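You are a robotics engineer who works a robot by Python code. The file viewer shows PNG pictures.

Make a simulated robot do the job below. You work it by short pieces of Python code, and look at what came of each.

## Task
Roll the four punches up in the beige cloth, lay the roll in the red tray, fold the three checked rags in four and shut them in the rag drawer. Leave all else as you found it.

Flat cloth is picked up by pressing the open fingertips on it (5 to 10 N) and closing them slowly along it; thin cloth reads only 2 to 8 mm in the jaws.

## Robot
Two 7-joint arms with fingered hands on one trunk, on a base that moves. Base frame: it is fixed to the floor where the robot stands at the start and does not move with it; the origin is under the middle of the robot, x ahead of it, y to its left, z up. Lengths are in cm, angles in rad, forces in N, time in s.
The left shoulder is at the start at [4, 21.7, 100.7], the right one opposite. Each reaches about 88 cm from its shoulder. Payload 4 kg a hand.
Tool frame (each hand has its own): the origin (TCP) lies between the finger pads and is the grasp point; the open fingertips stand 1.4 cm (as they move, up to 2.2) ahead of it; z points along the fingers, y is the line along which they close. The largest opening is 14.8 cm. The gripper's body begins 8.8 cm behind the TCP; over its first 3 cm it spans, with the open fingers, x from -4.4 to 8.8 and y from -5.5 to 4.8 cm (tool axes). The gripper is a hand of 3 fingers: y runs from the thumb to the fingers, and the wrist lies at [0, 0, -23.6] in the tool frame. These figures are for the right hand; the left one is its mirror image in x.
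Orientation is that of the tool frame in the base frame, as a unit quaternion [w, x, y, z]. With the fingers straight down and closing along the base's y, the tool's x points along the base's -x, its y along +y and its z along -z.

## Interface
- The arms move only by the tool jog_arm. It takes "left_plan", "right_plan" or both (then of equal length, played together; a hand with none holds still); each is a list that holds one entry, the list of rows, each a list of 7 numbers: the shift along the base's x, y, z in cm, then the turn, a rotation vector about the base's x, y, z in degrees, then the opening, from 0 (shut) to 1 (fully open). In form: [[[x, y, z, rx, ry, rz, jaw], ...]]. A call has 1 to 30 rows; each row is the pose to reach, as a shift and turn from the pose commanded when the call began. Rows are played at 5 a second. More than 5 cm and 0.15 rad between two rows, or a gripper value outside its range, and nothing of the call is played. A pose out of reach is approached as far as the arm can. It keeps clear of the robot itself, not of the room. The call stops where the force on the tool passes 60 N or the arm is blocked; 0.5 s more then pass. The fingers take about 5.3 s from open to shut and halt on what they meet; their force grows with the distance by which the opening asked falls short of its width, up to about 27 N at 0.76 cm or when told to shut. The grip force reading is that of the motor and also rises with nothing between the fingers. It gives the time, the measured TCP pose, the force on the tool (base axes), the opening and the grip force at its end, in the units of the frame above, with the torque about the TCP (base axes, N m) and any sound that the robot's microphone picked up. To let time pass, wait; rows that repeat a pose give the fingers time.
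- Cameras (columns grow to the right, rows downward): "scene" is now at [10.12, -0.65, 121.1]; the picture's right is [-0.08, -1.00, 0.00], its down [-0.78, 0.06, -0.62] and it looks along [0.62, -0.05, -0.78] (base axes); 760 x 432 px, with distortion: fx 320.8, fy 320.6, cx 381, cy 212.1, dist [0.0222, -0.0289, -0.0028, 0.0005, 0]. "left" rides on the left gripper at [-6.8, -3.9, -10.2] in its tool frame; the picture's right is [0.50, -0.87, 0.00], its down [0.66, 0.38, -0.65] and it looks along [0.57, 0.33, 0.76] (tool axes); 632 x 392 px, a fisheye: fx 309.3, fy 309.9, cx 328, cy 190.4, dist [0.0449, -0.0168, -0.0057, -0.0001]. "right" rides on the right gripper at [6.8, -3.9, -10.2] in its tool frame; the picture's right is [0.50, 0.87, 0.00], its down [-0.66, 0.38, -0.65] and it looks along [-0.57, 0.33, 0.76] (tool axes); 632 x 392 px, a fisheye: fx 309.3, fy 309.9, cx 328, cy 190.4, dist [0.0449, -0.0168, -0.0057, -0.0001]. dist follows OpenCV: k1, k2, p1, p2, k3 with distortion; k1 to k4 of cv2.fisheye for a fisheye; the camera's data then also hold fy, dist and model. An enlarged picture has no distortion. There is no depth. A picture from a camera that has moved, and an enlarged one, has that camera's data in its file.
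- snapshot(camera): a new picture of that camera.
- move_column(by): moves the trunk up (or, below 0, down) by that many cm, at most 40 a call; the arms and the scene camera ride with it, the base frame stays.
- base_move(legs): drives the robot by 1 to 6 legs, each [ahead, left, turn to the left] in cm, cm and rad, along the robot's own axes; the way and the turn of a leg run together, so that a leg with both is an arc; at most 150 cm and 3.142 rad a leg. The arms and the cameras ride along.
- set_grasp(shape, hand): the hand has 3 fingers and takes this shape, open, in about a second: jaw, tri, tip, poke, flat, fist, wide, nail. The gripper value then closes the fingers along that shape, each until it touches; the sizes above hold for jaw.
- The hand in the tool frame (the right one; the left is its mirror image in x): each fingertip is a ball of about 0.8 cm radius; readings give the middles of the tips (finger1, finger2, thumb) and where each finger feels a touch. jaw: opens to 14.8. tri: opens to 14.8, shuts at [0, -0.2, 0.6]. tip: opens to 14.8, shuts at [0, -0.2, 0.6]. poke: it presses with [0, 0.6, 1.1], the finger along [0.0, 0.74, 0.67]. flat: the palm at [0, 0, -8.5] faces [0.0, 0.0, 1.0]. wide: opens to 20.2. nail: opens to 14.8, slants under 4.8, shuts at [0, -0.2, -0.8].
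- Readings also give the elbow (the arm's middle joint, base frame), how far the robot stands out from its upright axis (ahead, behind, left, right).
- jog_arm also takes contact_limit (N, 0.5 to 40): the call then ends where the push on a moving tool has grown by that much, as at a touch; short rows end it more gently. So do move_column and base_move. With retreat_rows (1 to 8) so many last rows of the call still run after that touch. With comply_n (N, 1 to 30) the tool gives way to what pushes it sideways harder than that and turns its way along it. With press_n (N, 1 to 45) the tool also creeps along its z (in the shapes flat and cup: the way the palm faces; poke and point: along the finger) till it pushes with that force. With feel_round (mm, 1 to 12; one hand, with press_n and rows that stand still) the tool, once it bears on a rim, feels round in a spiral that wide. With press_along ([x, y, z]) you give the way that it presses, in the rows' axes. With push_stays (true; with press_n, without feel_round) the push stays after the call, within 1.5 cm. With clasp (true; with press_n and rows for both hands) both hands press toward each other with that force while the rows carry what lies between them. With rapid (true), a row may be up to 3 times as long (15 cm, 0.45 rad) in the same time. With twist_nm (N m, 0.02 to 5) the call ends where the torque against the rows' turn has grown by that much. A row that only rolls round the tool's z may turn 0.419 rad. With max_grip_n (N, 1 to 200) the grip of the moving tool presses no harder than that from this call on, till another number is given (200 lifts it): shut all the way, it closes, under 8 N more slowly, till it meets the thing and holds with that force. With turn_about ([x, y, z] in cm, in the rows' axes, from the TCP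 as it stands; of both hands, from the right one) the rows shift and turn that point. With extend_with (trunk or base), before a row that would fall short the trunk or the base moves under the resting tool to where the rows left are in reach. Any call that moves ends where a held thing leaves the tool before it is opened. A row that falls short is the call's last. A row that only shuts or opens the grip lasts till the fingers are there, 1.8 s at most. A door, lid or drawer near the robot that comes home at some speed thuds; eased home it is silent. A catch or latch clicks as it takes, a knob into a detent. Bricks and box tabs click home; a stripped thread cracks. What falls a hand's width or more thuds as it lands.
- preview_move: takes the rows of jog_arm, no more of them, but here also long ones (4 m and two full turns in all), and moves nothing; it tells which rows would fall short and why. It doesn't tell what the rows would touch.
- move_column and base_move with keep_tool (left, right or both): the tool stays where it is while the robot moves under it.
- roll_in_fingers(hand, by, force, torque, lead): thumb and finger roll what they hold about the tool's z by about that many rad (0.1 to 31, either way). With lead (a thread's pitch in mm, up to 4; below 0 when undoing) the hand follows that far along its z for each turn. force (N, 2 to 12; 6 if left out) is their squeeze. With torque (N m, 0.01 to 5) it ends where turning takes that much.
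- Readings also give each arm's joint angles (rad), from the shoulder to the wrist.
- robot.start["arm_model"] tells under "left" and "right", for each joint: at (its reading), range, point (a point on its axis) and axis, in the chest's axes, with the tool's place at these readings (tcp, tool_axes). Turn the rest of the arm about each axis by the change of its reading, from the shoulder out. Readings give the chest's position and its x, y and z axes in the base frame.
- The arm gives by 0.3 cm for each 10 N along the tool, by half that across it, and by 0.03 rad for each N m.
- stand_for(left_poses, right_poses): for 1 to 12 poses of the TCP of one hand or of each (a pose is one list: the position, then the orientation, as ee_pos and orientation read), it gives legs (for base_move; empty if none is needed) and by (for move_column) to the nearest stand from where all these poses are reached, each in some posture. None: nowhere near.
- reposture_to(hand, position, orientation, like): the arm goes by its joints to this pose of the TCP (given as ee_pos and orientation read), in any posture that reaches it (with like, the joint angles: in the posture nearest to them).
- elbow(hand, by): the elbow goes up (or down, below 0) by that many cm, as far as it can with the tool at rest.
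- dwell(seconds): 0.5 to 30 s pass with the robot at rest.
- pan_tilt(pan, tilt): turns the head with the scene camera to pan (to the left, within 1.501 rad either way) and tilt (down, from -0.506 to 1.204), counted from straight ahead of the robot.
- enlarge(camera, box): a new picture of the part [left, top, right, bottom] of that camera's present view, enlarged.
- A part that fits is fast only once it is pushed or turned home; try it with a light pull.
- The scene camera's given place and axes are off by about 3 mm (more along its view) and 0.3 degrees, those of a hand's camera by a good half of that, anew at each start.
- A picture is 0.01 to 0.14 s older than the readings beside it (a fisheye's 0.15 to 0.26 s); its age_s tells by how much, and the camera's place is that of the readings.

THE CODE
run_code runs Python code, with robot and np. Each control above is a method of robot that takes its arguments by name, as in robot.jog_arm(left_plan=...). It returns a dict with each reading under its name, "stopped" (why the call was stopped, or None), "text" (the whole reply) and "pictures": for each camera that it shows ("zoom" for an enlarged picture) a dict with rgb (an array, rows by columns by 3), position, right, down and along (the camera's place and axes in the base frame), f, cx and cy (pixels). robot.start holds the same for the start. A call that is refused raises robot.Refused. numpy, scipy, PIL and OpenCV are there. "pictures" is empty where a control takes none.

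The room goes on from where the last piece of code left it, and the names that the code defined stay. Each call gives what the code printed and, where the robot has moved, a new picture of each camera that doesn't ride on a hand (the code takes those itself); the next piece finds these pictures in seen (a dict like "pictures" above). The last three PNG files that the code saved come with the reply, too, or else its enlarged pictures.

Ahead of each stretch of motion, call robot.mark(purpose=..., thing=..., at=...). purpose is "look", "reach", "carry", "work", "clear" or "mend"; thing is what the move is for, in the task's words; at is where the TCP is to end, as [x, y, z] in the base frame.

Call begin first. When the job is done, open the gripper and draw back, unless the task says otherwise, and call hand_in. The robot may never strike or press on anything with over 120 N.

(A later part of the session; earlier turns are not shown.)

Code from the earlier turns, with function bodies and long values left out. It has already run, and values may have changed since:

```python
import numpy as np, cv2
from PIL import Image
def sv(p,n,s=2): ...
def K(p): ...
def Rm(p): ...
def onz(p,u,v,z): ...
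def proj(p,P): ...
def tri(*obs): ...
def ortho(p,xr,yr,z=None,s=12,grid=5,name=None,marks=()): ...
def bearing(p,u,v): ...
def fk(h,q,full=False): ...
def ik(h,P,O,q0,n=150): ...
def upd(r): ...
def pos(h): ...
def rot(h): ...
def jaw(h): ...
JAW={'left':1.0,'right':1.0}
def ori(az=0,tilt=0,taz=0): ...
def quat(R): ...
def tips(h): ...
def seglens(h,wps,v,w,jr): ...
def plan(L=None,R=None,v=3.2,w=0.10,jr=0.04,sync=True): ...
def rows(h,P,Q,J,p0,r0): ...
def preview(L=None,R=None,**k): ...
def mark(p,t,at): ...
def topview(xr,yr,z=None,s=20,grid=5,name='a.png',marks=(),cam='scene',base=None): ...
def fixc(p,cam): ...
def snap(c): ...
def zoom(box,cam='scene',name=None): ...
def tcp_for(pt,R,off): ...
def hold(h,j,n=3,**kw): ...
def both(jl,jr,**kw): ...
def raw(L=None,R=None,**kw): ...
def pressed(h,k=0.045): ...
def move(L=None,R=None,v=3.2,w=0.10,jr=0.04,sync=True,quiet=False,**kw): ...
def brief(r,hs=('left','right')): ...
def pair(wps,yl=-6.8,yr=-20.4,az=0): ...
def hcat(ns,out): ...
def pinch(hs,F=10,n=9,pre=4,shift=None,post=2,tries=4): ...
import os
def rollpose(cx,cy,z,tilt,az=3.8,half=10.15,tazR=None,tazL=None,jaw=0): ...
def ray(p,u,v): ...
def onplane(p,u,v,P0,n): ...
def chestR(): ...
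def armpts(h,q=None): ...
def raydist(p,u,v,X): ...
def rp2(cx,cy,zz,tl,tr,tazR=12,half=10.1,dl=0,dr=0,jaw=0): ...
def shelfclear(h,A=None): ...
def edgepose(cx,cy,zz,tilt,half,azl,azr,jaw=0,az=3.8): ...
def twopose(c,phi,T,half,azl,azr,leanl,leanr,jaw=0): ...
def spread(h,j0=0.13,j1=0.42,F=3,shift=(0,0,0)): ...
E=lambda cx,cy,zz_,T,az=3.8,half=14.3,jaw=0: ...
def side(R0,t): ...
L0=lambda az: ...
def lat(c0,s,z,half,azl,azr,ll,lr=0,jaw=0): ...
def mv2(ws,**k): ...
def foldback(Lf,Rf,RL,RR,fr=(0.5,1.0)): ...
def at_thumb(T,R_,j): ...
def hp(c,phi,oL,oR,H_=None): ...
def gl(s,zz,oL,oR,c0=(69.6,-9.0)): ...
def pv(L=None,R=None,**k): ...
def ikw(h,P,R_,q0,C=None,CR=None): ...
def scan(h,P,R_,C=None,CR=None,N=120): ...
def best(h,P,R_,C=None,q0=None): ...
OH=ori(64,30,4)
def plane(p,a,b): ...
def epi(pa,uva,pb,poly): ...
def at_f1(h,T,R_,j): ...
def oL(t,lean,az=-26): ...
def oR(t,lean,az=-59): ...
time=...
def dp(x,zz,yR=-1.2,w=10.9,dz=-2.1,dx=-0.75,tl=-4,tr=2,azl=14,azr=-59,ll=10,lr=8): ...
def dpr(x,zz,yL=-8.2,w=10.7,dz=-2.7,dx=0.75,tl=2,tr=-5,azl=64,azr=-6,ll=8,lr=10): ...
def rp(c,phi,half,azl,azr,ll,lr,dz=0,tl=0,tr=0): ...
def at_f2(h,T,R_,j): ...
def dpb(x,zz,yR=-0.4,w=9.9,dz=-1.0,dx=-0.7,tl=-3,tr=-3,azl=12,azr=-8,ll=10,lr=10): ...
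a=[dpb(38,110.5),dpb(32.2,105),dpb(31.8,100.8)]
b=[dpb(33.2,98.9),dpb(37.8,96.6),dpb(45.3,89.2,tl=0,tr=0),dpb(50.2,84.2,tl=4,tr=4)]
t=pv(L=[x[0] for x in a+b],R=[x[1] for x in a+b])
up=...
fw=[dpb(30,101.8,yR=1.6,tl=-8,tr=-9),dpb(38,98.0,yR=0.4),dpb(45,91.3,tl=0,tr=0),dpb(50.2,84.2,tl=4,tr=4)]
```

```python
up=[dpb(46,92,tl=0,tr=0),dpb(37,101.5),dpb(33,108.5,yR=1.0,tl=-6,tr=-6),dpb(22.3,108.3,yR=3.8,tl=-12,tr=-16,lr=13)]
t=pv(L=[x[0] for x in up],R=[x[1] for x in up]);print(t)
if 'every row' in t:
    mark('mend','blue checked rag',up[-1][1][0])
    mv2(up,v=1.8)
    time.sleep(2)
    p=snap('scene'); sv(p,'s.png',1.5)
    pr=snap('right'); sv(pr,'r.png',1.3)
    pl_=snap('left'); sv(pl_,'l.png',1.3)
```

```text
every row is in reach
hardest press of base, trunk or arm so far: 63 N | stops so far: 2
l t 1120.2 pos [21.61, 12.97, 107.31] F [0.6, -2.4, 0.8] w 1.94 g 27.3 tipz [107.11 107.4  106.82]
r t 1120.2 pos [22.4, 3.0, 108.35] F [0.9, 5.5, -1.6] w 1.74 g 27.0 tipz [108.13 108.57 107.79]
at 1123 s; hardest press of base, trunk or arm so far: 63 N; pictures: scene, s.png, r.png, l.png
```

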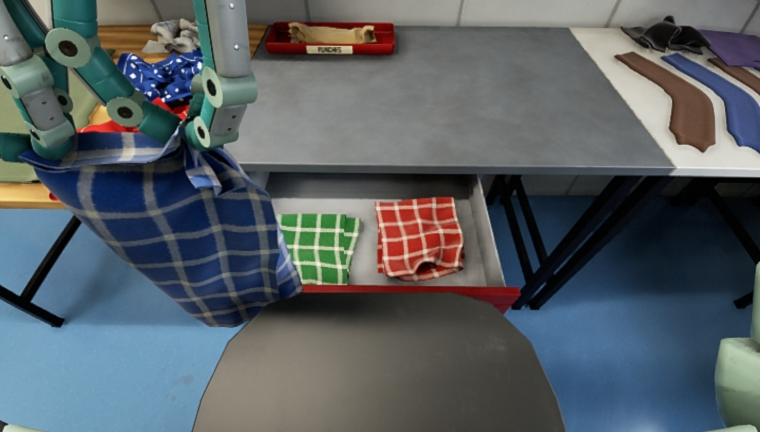

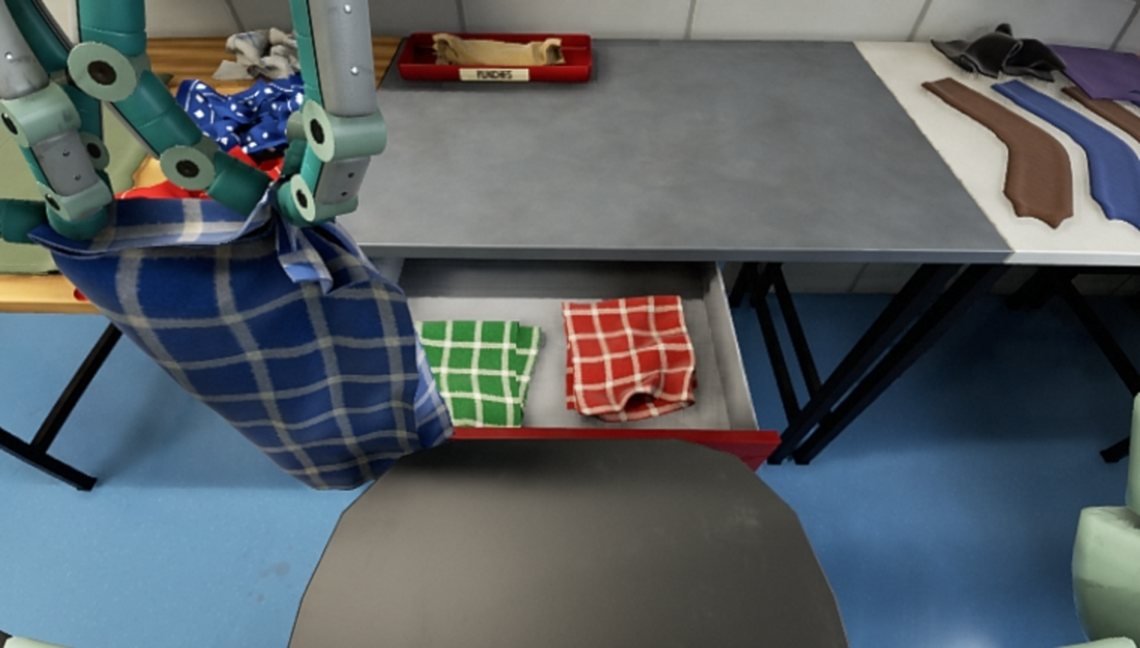

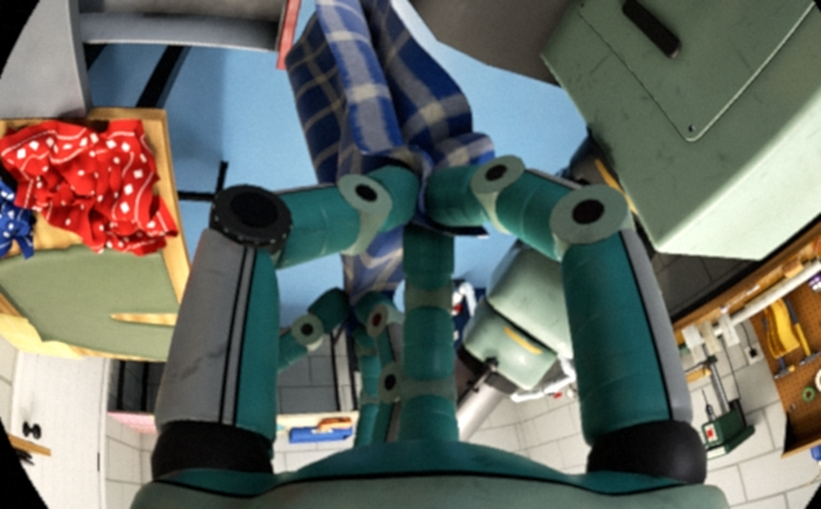

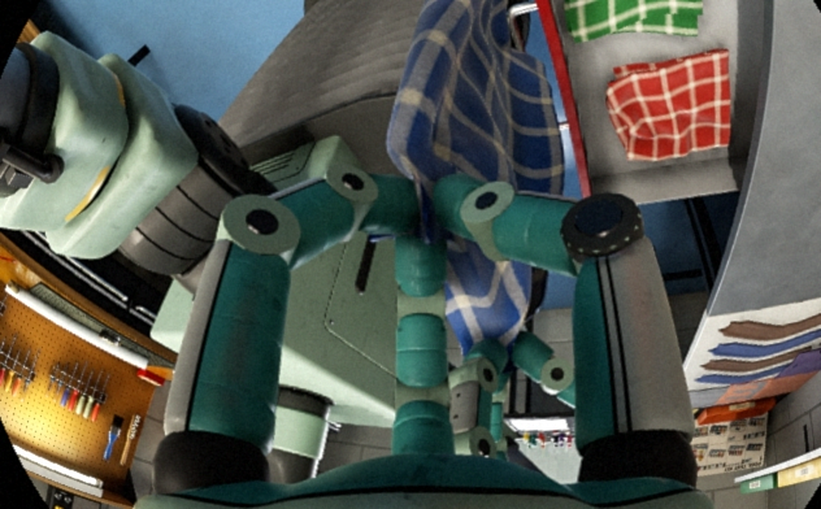

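```python
z=zoom([180,215,330,335],'scene','z.png')
for uv in[(453,432),(425,449),(360,488),(318,489)]:
    print(uv,[onz(p,uv[0]/1.5,uv[1]/1.5,zz).round(1) for zz in(77,78.5,80)])
print('panel top outer',onz(p,480/1.5,438/1.5,75).round(1),'inner',onz(p,480/1.5,428/1.5,75).round(1))
```

```text
(453, 432) [array([25.9,  3.1, 77. ]), array([25.3,  2.7, 78.5]), array([24.6,  2.2, 80. ])]
(425, 449) [array([24. ,  5.4, 77. ]), array([23.4,  4.8, 78.5]), array([22.8,  4.3, 80. ])]
(360, 488) [array([19.9, 10.1, 77. ]), array([19.5,  9.4, 78.5]), array([19. ,  8.7, 80. ])]
(318, 489) [array([19.5, 13.8, 77. ]), array([19.1, 13. , 78.5]), array([18.6, 12.2, 80. ])]
panel top outer [26.4  0.9 75. ] inner [27.4  1.1 75. ]
at 1123 s; hardest press of base, trunk or arm so far: 63 N; pictures: z.png
```

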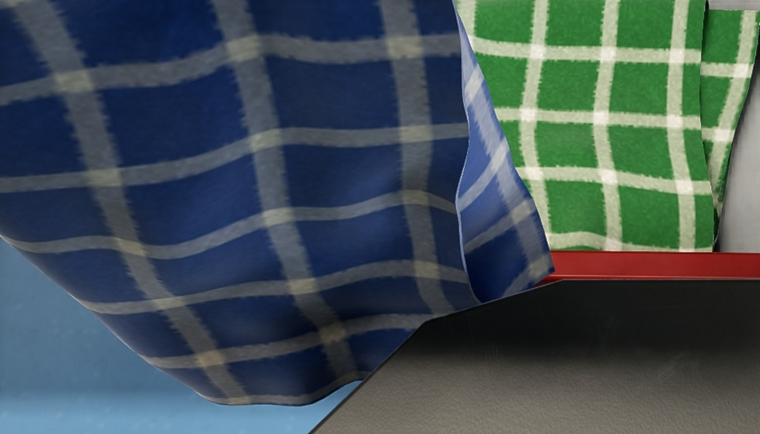

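```python
fw=[dpb(21.6,105,yR=3.8,tl=-12,tr=-16,lr=13),dpb(22.5,102.3,yR=3.7,tl=-12,tr=-16,lr=13),dpb(30,101.6,yR=2.2,tl=-7,tr=-9,lr=11),dpb(38,98.3,yR=0.6),dpb(45,92.0,yR=0,tl=0,tr=0),dpb(50.2,84.5,yR=-0.2,tl=4,tr=4)]
t=pv(L=[x[0] for x in fw],R=[x[1] for x in fw]);print(t)
if 'every row' in t:
    mark('work','blue checked rag',fw[-1][1][0])
    mv2(fw,v=1.2)
    z=zoom([215,130,385,295],'scene','z.png')
    zr=zoom([280,0,560,190],'right','zr.png')
    zl=zoom([90,0,360,200],'left','zl.png')
```

```text
every row is in reach
hardest press of base, trunk or arm so far: 63 N | stops so far: 2
l t 1131.3 pos [49.49, 10.9, 83.48] F [-0.2, -1.7, -0.1] w 1.94 g 26.5 tipz [83.13 83.42 83.28]
r t 1131.3 pos [50.12, 1.07, 84.47] F [0.0, 2.1, -0.7] w 1.74 g 26.6 tipz [84.14 84.54 84.28]
at 1131 s; hardest press of base, trunk or arm so far: 63 N; pictures: scene, z.png, zr.png, zl.png
```

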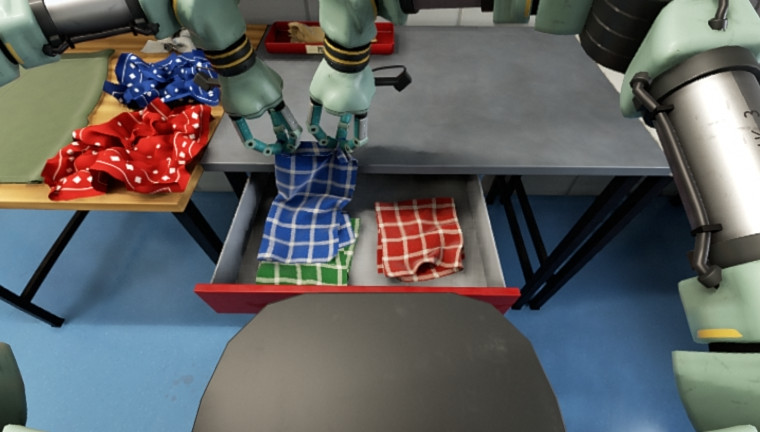

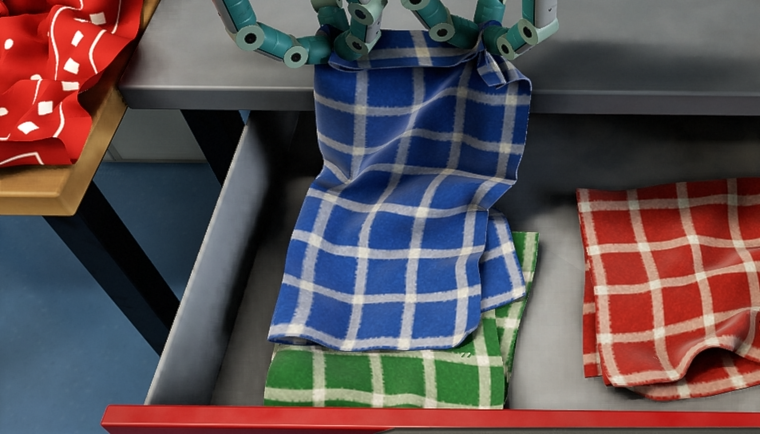

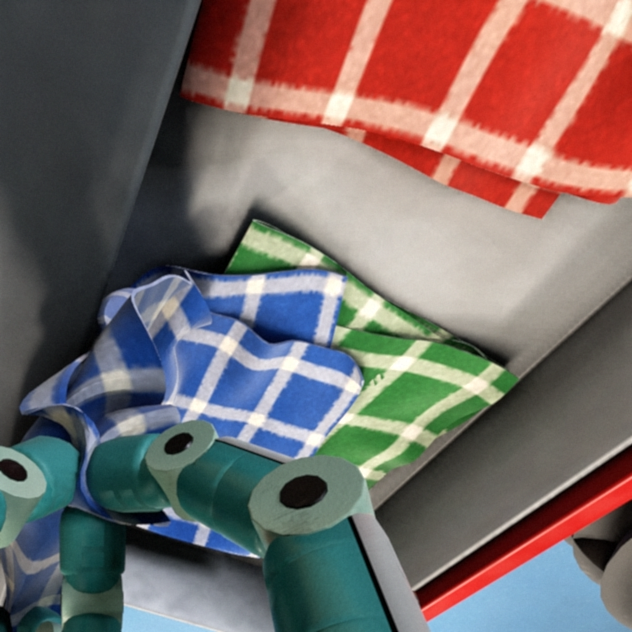

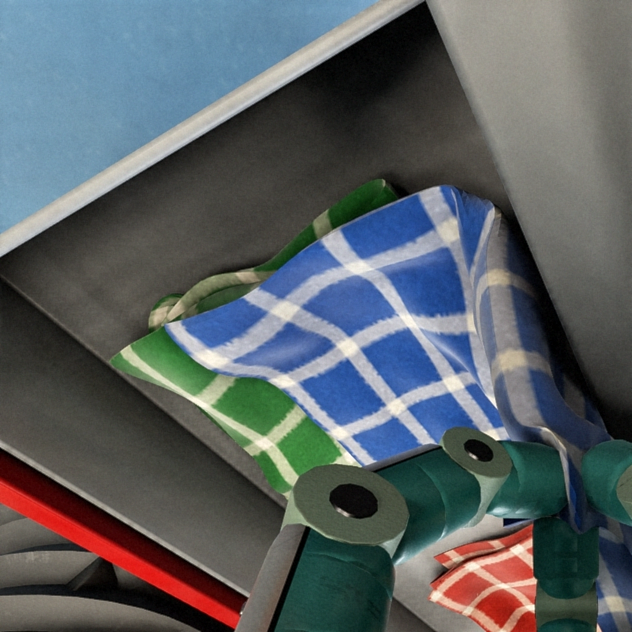

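```python
ortho(z,(28,56),(-8,20),68.0,24,2,'o.png')
print('front corner',tri((z,462,343),(zr,362,385)),'back corner',tri((z,526,296),(zr,346,277)),'crease corner',tri((z,267,340),(zl,164,326)))
```

```text
front corner (array([36.11,  1.93, 67.48]), [0.1, 0.1]) back corner (array([40.57, -2.03, 67.2 ]), [0.1, 0.1]) crease corner (array([33.92, 14.47, 69.85]), [0.06, 0.06])
at 1131 s; hardest press of base, trunk or arm so far: 63 N; pictures: o.png
```

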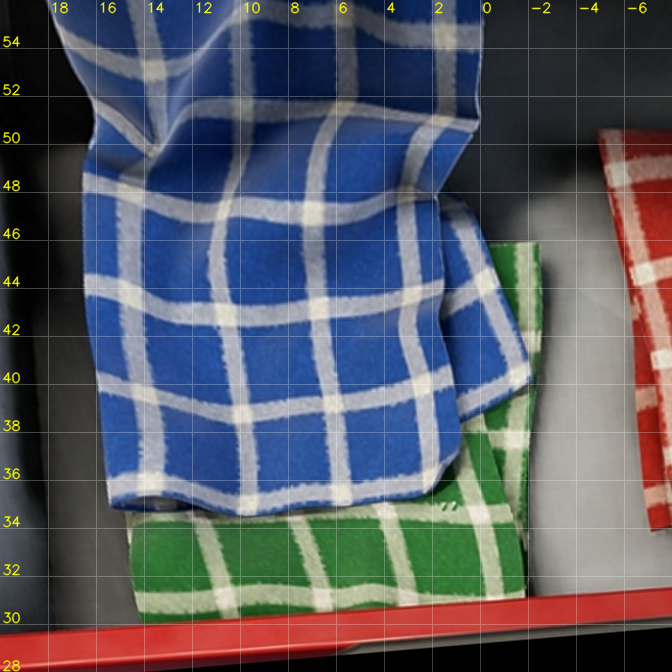

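```python
import inspect
print(JAW)
print(pos('left'),pos('right'))
```

```text
{'left': 0.0, 'right': 0.0}
[49.49 10.9  83.48] [50.12  1.07 84.47]
at 1131 s; hardest press of base, trunk or arm so far: 63 N; pictures: none, as the robot has not moved
```

```python
s=snap('scene'); Image.fromarray(s['rgb']).save('s.png')
z=zoom([215,120,445,300],name='z.png')
l=snap('left');r=snap('right')
Image.fromarray(np.hstack([l['rgb'],r['rgb']])).save('h.png')
print(tips('left'),tips('right'))
```

```text
[[48.89823648 11.58154199 83.13270121]
 [49.04950108  9.94080161 83.4167611 ]
 [50.60235792 11.04225771 83.27844953]] [[49.75111741  0.33218517 84.13795344]
 [49.75834285  1.91893604 84.54424089]
 [51.23102276  0.92769605 84.28164391]]
at 1131 s; hardest press of base, trunk or arm so far: 63 N; pictures: s.png, z.png, h.png
```

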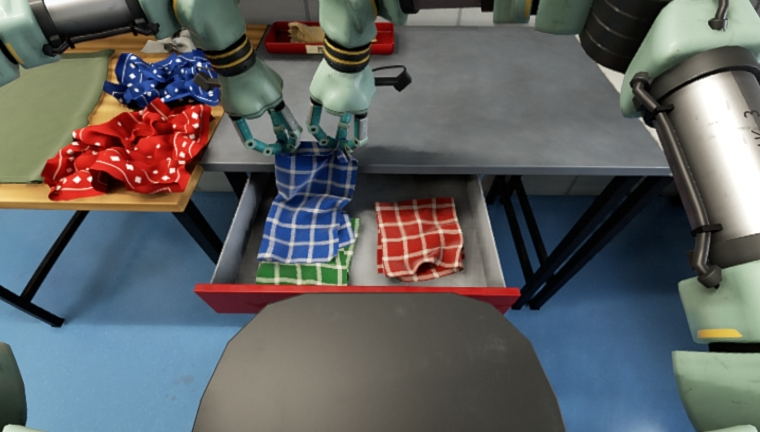

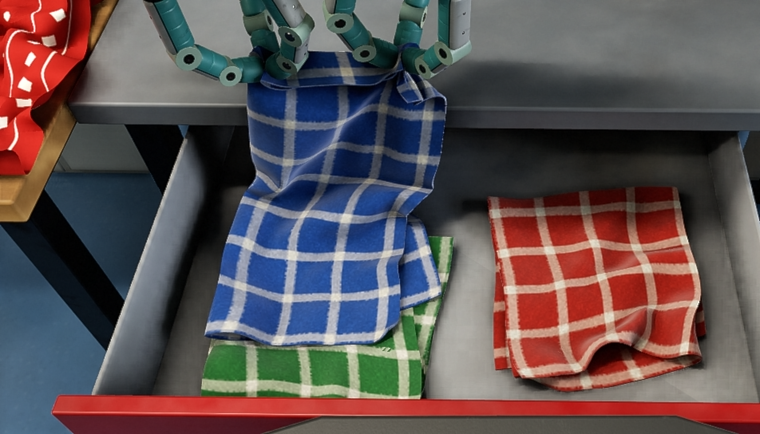

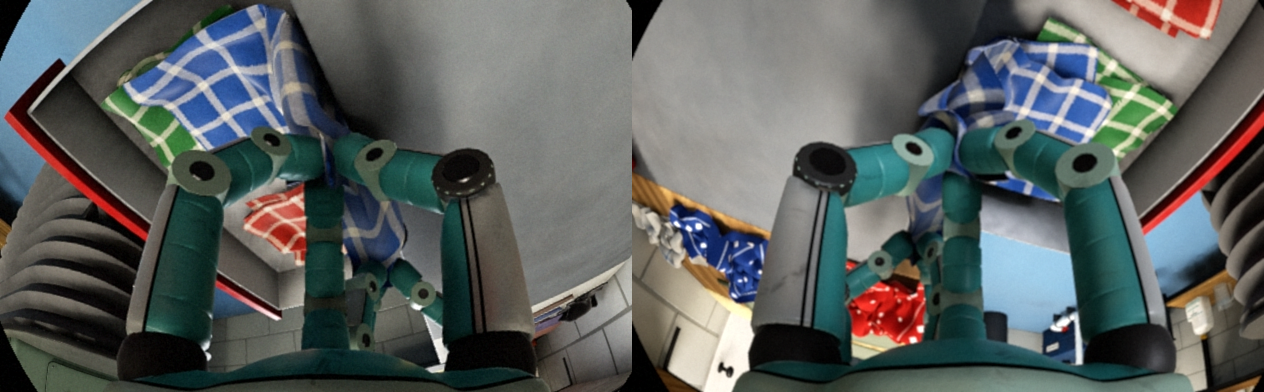

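```python
Lf=np.array([38.0,11.6,70.4]);Rf=np.array([39.3,1.85,70.4])
print(np.linalg.norm(Lf-Rf), np.linalg.norm(pos('left')-pos('right')))
ws=foldback(Lf,Rf,oL(-3,8,12),oR(-3,9,-8),fr=(0.33,0.66,1.0))
t=pv(L=[a[0] for a in ws],R=[a[1] for a in ws]);print(t)
o=ortho(z,(26,56),(-8,22),z=68,s=20,name='o.png',marks=[Lf,Rf])
```

```text
9.836284867774012 9.899792927127313
every row is in reach
at 1131 s; hardest press of base, trunk or arm so far: 63 N; pictures: scene, o.png
```

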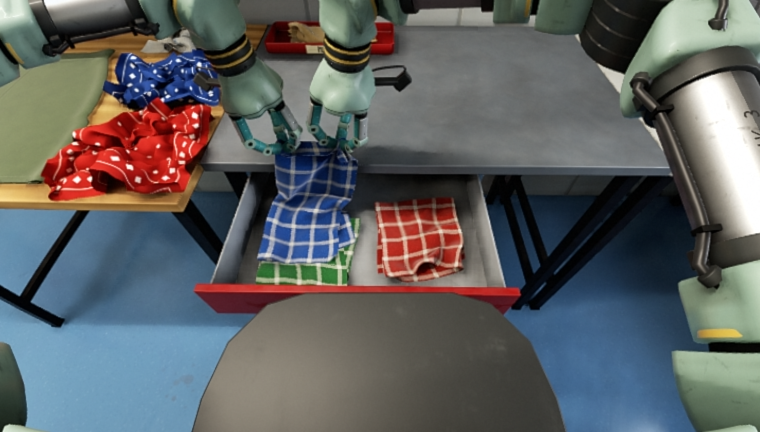

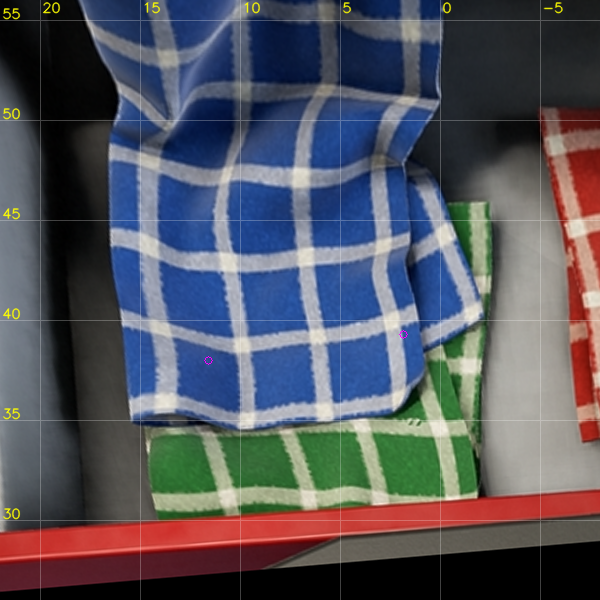

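```python
Lf=np.array([38.0,12.1,70.4]);Rf=np.array([39.1,2.3,70.4])
ws=foldback(Lf,Rf,oL(-3,8,12),oR(-3,9,-8),fr=(0.36,0.72,1.0))
mark('work','blue checked rag',Lf)
r=mv2(ws[:2],v=1.1,contact_limit=8)
z=zoom([215,130,385,295],name='z.png')
l=snap('left');r=snap('right')
Image.fromarray(np.hstack([l['rgb'],r['rgb']])).save('h.png')
```

```text
hardest press of base, trunk or arm so far: 63 N | stops so far: 2
l t 1137.1 pos [41.21, 11.75, 74.06] F [0.8, -2.0, 0.0] w 1.94 g 27.0 tipz [73.77 74.02 73.77]
r t 1137.1 pos [42.19, 1.94, 74.37] F [0.2, 3.2, -0.2] w 1.74 g 27.6 tipz [74.09 74.46 74.09]
at 1137 s; hardest press of base, trunk or arm so far: 63 N; pictures: scene, z.png, h.png
```

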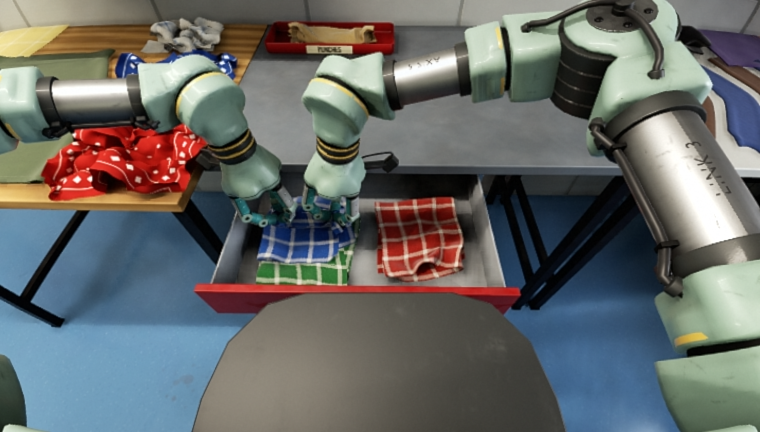

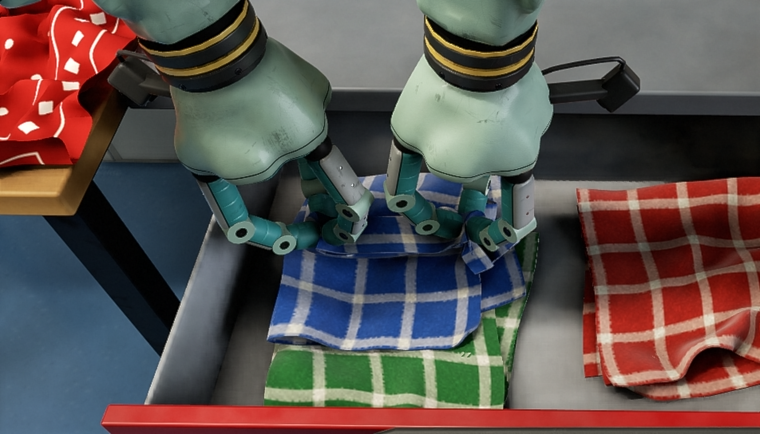

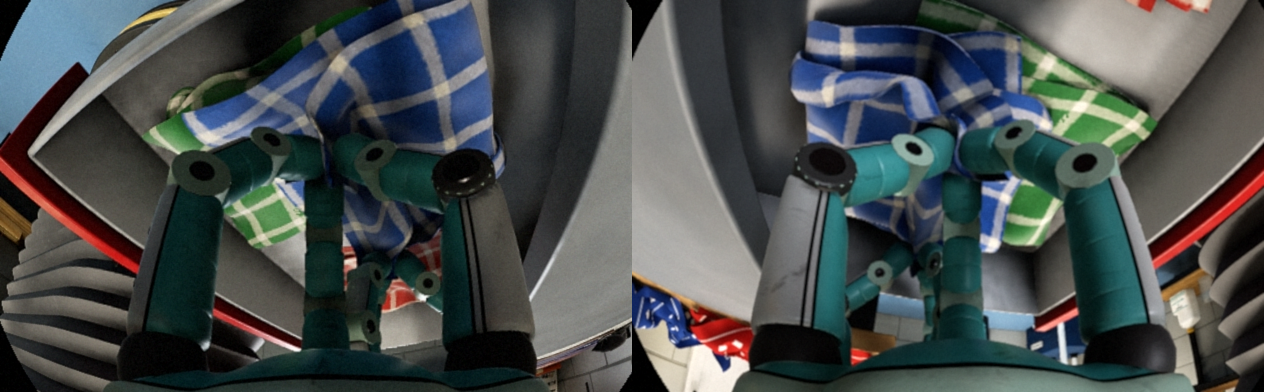

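```python
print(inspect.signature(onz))
for uv in [(330,254),(390,255),(450,248),(478,272)]:
    print(uv,[np.round(onz(z,*uv,zz),1) if 0 else np.round(onz(z,uv,zz),1) for zz in (72,73.5)]) if len(inspect.signature(onz).parameters)==3 else print(uv,[np.round(onz(z,*uv,zz),1) for zz in (72,73.5)])
```

```text
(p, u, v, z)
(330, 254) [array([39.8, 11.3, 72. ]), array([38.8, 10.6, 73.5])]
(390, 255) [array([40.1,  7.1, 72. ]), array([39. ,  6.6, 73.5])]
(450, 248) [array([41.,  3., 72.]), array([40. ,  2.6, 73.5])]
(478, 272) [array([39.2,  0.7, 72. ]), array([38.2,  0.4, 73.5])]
at 1137 s; hardest press of base, trunk or arm so far: 63 N; pictures: none, as the robot has not moved
```

```python
Lf=np.array([37.7,12.2,70.3]);Rf=np.array([38.4,2.35,70.4])
ws=foldback(Lf,Rf,oL(-3,8,12),oR(-3,9,-8),fr=(1.0,))
mark('work','blue checked rag',Lf)
r=mv2(ws,v=0.9,contact_limit=8)
z=zoom([215,150,385,300],name='z.png')
l=snap('left');r=snap('right')
Image.fromarray(np.hstack([l['rgb'],r['rgb']])).save('h.png')
```

```text
hardest press of base, trunk or arm so far: 63 N | stops so far: 2
l t 1140.1 pos [37.69, 12.19, 70.29] F [0.4, -2.1, 0.5] w 1.94 g 27.0 tipz [70.03 70.26 69.96]
r t 1140.1 pos [38.41, 2.34, 70.4] F [1.2, 3.4, 0.0] w 1.74 g 27.2 tipz [70.13 70.5  70.08]
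at 1140 s; hardest press of base, trunk or arm so far: 63 N; pictures: scene, z.png, h.png
```

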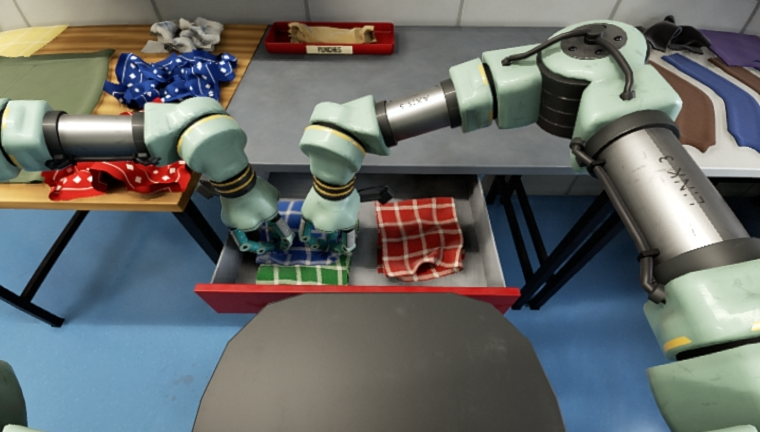

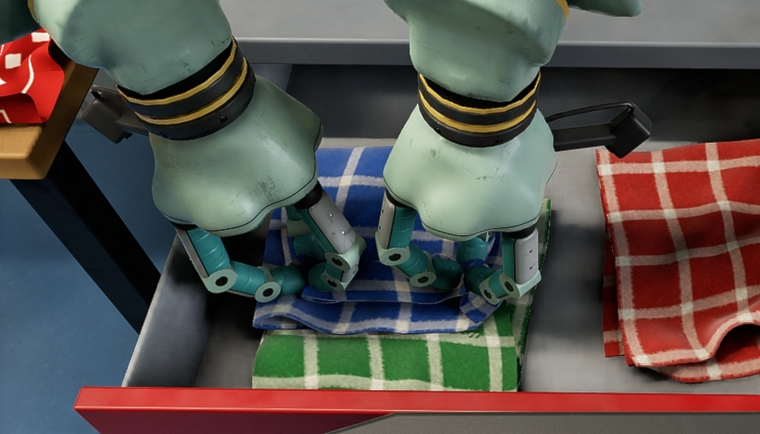

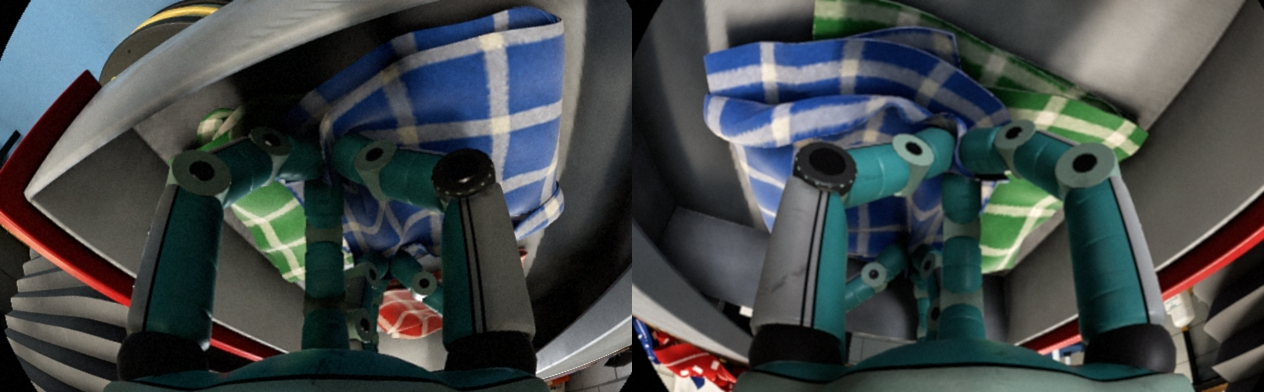

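```python
JAW['left']=0.12;JAW['right']=0.11
L0,R0=pos('left'),pos('right');RL,RR=rot('left'),rot('right')
Le=L0+[-1.2,-0.1,0.1];Re=R0+[-1.2,-0.1,0.1]
mark('clear','blue checked rag',Le)
r=move(L=[(L0+[-0.6,0,0],RL,0.16,3),(Le,RL,0.28,5)],R=[(R0+[-0.6,0,0],RR,0.15,3),(Re,RR,0.28,5)],v=0.6,max_grip_n=200)
z=zoom([215,150,385,300],name='z.png')
l=snap('left');r=snap('right')
Image.fromarray(np.hstack([l['rgb'],r['rgb']])).save('h.png')
```

```text
left_touch: [-, [5.71, 2.82, -4.08], -] | right_touch: [-, [-5.57, 3.07, -3.86], -] | hardest press of base, trunk or arm so far: 63 N | stops so far: 2
l t 1142.7 pos [36.46, 12.44, 70.4] F [-0.3, 13.1, -0.3] w 4.0 g 0.0 tipz [69.56 70.29 69.55]
r t 1142.7 pos [37.18, 1.83, 70.41] F [1.5, -11.8, -0.6] w 4.16 g 0.1 tipz [69.52 70.35 69.63]
at 1143 s; hardest press of base, trunk or arm so far: 63 N; pictures: scene, z.png, h.png
```

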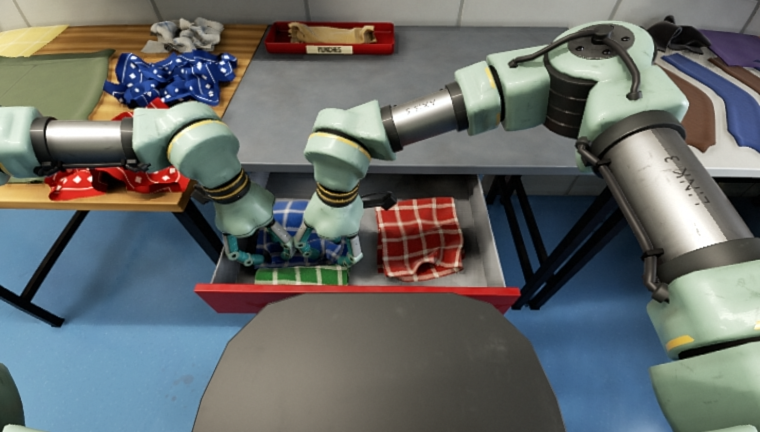

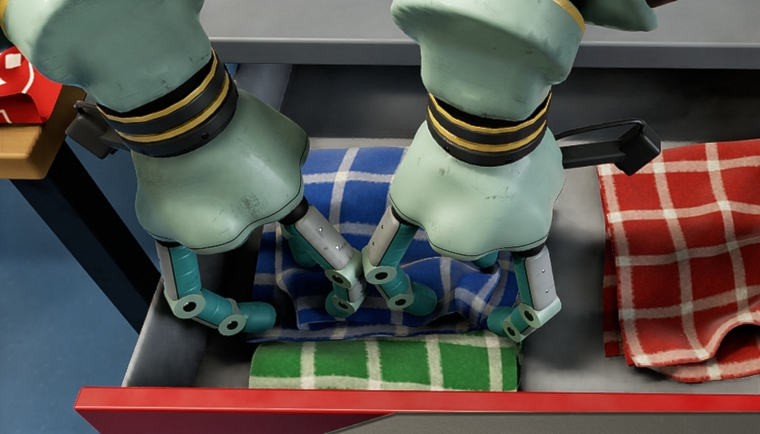

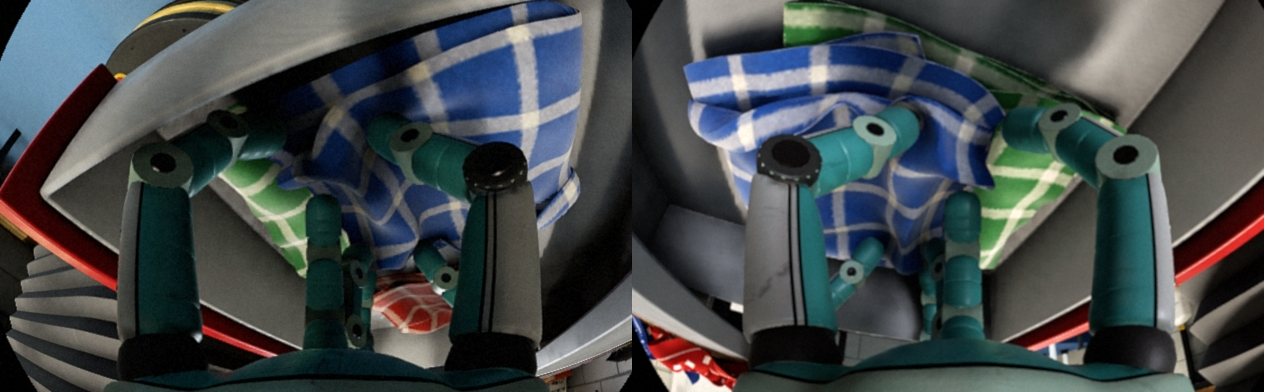

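```python
L0,R0=pos('left'),pos('right');RL,RR=rot('left'),rot('right')
Le=np.array([36.5,19.5,83]);Re=np.array([37.0,-9.5,83])
LL=[(L0+[0,0,1.0],RL,0.27,2),(L0+[0.1,0,4.0],RL,0.27),(L0+[0.1,1.0,8.0],RL,0.27),(Le,RL,0.27)]
RRr=[(R0+[0,-0.6,1.0],RR,0.27,2),(R0+[0,-1.6,4.0],RR,0.27),(R0+[0,-4.5,8.0],RR,0.27),(Re,RR,0.27)]
print(pv(L=LL,R=RRr))
mark('clear','blue checked rag',Le)
r=move(L=LL,R=RRr,v=1.8)
z=zoom([235,170,400,300],name='z.png')
o=ortho(z,(26,56),(-8,22),z=68.3,s=20,name='o.png')
l=snap('left');r=snap('right')
Image.fromarray(np.hstack([l['rgb'],r['rgb']])).save('h.png')
```

```text
every row is in reach
hardest press of base, trunk or arm so far: 63 N | stops so far: 2
l t 1145.7 pos [36.57, 19.23, 83.04] F [-0.3, 0.2, -0.3] w 3.98 g 0.1 tipz [82.21 82.84 82.19]
r t 1145.7 pos [37.0, -9.11, 83.07] F [0.2, 1.3, -0.7] w 4.03 g 0.1 tipz [82.25 82.97 82.29]
at 1146 s; hardest press of base, trunk or arm so far: 63 N; pictures: scene, z.png, o.png, h.png
```

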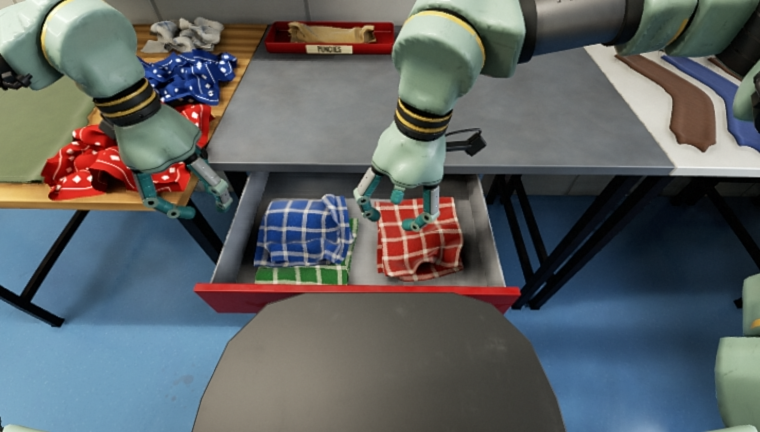

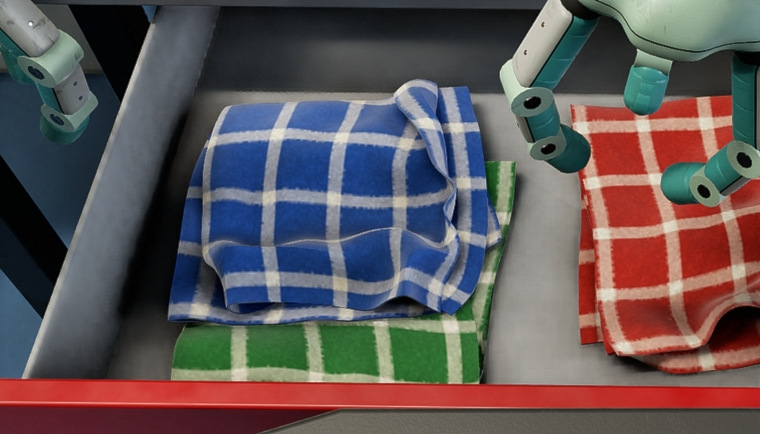

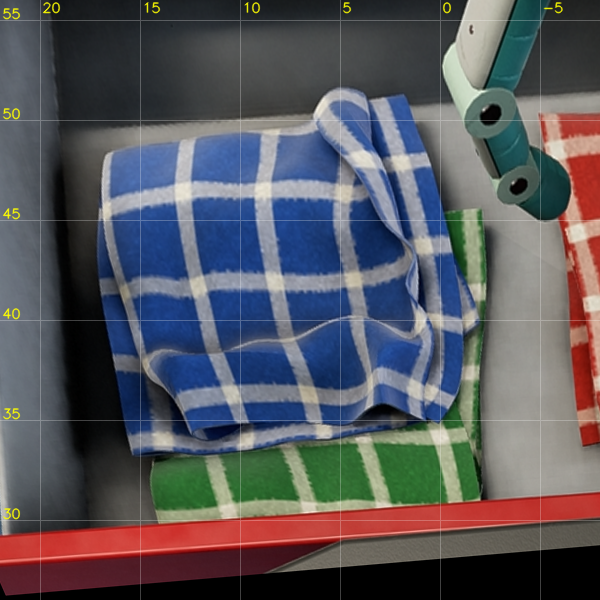

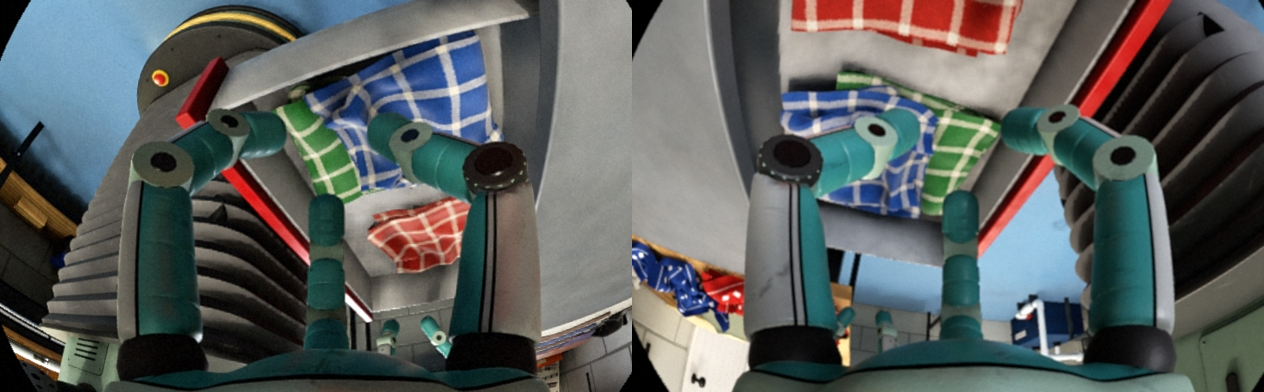

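```python
z=zoom([250,185,370,285],name='z.png')
zl=zoom([260,20,520,215],'left','zl.png')
zr=zoom([130,60,390,230],'right','zr.png')
```

```text
at 1146 s; hardest press of base, trunk or arm so far: 63 N; pictures: z.png, zl.png, zr.png
```

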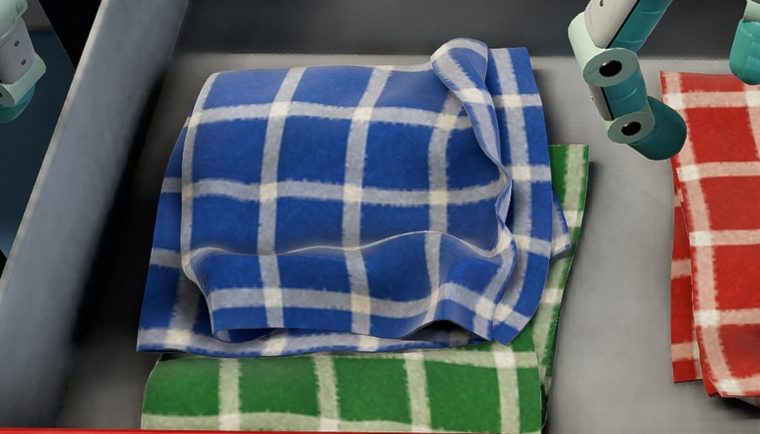

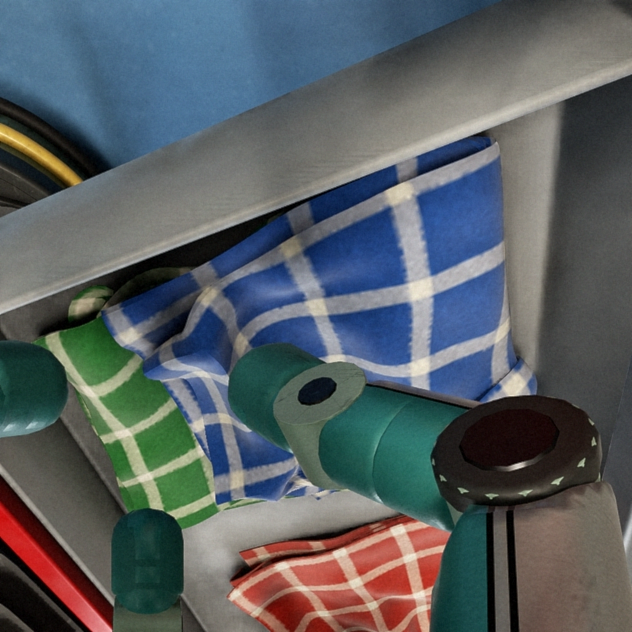

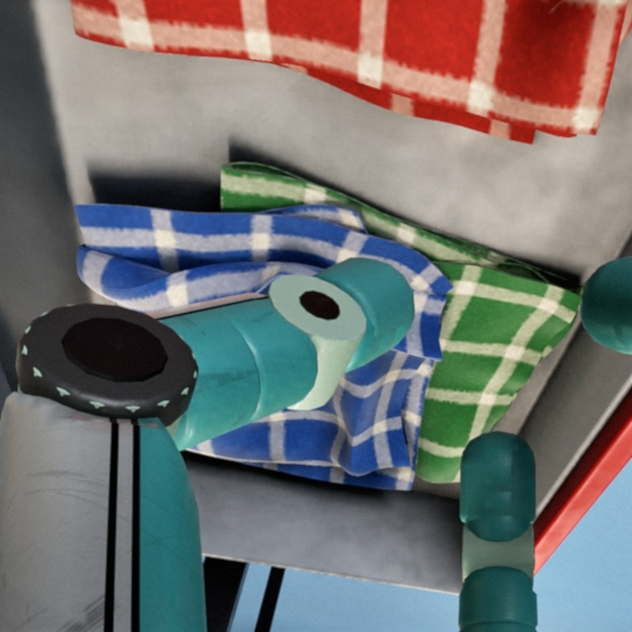

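```python
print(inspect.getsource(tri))
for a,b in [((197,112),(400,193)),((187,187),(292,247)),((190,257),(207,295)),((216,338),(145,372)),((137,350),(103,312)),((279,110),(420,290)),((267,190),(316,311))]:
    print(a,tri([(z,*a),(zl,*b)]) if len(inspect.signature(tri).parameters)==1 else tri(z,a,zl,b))
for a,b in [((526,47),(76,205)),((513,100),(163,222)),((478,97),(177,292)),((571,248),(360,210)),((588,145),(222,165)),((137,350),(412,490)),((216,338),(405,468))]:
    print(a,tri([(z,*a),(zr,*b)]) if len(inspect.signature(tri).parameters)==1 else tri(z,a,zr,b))
```

```text
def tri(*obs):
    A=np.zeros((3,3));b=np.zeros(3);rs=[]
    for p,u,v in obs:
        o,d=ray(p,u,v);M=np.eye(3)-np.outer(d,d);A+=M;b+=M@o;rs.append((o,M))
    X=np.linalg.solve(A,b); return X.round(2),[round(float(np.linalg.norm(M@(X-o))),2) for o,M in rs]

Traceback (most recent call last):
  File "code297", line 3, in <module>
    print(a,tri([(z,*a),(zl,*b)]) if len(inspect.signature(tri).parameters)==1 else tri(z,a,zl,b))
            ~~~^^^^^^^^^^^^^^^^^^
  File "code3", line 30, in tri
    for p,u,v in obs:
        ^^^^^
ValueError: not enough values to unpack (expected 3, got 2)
at 1146 s; hardest press of base, trunk or arm so far: 63 N; pictures: none, as the robot has not moved
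```

```python
for a,b in [((197,112),(400,193)),((187,187),(292,247)),((190,257),(207,295)),((216,338),(145,372)),((137,350),(103,312)),((279,110),(420,290)),((267,190),(316,311))]:
    print(a,tri((z,*a),(zl,*b)))
for a,b in [((526,47),(76,205)),((513,100),(163,222)),((478,97),(177,292)),((571,248),(360,210)),((588,145),(222,165)),((137,350),(412,490)),((216,338),(405,468))]:
    print(a,tri((z,*a),(zr,*b)))
```

```text
(197, 112) (array([45.05, 16.22, 69.27]), [0.12, 0.12])
(187, 187) (array([40.99, 15.4 , 69.19]), [0.03, 0.03])
(190, 257) (array([37.42, 14.27, 69.02]), [0.12, 0.12])
(216, 338) (array([33.65, 11.74, 69.39]), [0.1, 0.1])
(137, 350) (array([32.92, 14.99, 69.08]), [0.02, 0.02])
(279, 110) (array([45.51, 12.29, 69.55]), [0.08, 0.08])
(267, 190) (array([41.55, 11.99, 68.69]), [0.04, 0.04])
(526, 47) (array([51.21,  1.76, 68.37]), [0.0, 0.0])
(513, 100) (array([48.25,  1.93, 67.65]), [0.15, 0.15])
(478, 97) (array([46.73,  3.2 , 69.98]), [0.09, 0.09])
(571, 248) (array([40.45, -1.87, 67.35]), [0.0, 0.0])
(588, 145) (array([45.94, -1.95, 67.77]), [0.0, 0.0])
(137, 350) (array([32.96, 15.05, 68.96]), [0.0, 0.0])
(216, 338) (array([33.94, 12.11, 69.27]), [0.34, 0.34])
at 1146 s; hardest press of base, trunk or arm so far: 63 N; pictures: none, as the robot has not moved
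```

```python
mark('reach','rag drawer',pos('left')+np.array([-19.7,-4.7,0]))
r=upd(robot.base_move(legs=[[-20,-3,0]]))
print(r['text'][:900])
print(pos('left'),pos('right'))
s=snap('scene')
z=zoom([255,150,475,275],name='z.png')
```

```text
clock: 1148.0
left_ee_pos: [16.94, 14.66, 82.97]
left_orientation: [0.07, 0.776, -0.627, 0.024]
left_force: [0.1, 0.2, 0.1]
left_torque: [0.01, 0.01, 0.0]
left_gripper_width: 3.98
left_grasp_force: 0.0
left_shape: jaw
left_fingertips: [[-2.48, 1.37, 0.63], [2.37, 1.4, 0.61], [0.0, -2.83, 0.64]]
left_joint angles: [1.981, 1.004, -1.883, 2.037, -1.763, 1.716, 0.583]
left_elbow: [-1.8, 37.8, 107.7]
right_ee_pos: [17.41, -13.63, 83.07]
right_orientation: [0.031, -0.657, 0.749, 0.076]
right_force: [0.5, 1.4, -0.1]
right_torque: [-0.18, 0.07, 0.01]
right_gripper_width: 4.03
right_grasp_force: 0.0
right_shape: jaw
right_fingertips: [[2.37, 1.44, 0.58], [-2.42, 1.39, 0.56], [0.08, -2.7, 0.59]]
right_joint angles: [1.936, 0.4, -1.792, 2.032, -1.665, 1.422, 1.363]
right_elbow: [17.6, -44.9, 111.6]
trunk travel left (down, up): [-16.7, 33.8]
robot x, y, heading: [-21.7, -14.97, 0.088]
stands out: [
[16.94 14.66 82.97] [ 17.41 -13.63  83.07]
at 1148 s; hardest press of base, trunk or arm so far: 63 N; pictures: scene, z.png
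```

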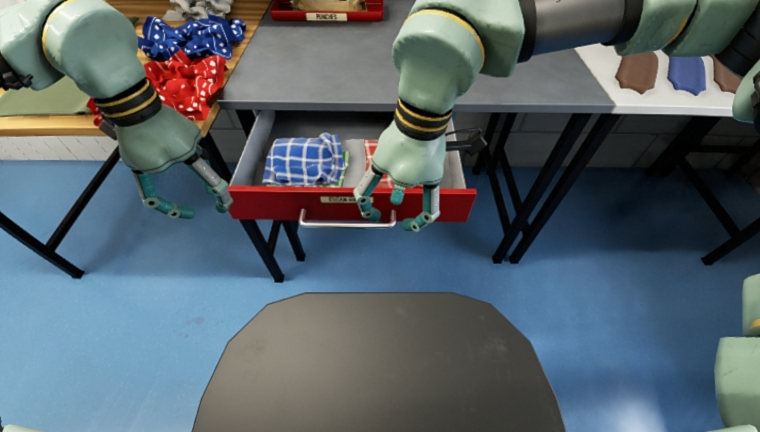

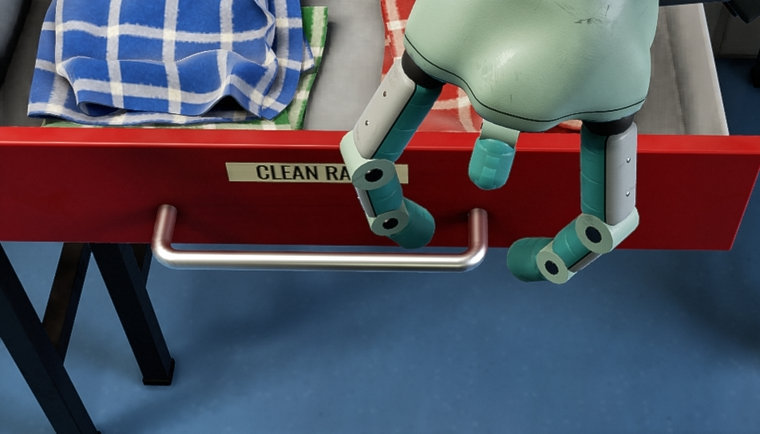

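```python
for uv in [(175,260),(320,261),(465,262)]:
    print(uv,onz(z,*uv,69.5).round(2))
u=np.array([np.cos(np.radians(4.1)),np.sin(np.radians(4.1)),0])
H0=onz(z,320,261,69.5)
print('OH axes',OH.as_matrix().round(2))
tz=OH.apply([0,0,1])
tl=np.array([[-2.35,1.33,0.63],[2.35,1.35,0.61],[0,-2.7,0.64]])
print((OH.apply(tl)).round(2))
print(OH.apply(np.array([[-0.7,0.4,0.6],[0.7,0.4,0.6],[0,-0.8,0.6]])).round(2))
RRa=ori(-20,5,4)
LL=[(H0-tz*8+[0,2.5,1],OH,0.27),(H0-tz*4,OH,0.27),(H0,OH,0.27),(H0+u*24.5,OH,0.27)]
print(pv(L=LL))
print(pv(R=[(np.array([17,-30,86.]),rot('right'),0.3)]))
```

```text
(175, 260) [22.59  3.18 69.5 ]
(320, 261) [23.22 -4.94 69.5 ]
(465, 262) [ 23.86 -13.05  69.5 ]
OH axes [[ 0.78 -0.37  0.5 ]
 [-0.45 -0.89  0.03]
 [ 0.43 -0.25 -0.87]]
[[-2.02 -0.12 -1.9 ]
 [ 1.64 -2.23  0.15]
 [ 1.32  2.44  0.12]]
[[-0.4  -0.02 -0.92]
 [ 0.7  -0.65 -0.32]
 [ 0.6   0.74 -0.32]]
left hand would fall short: row 17, 18, 19, 20, 21, 22, 23, 24, 25, 26 (row 17: the arm would meet the other arm; short by 1.4 cm and 0.0 rad; another posture of the arm reaches the last pose; with extend_with the robot looks for a place from which the rows ar
every row is in reach
at 1148 s; hardest press of base, trunk or arm so far: 63 N; pictures: scene
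```

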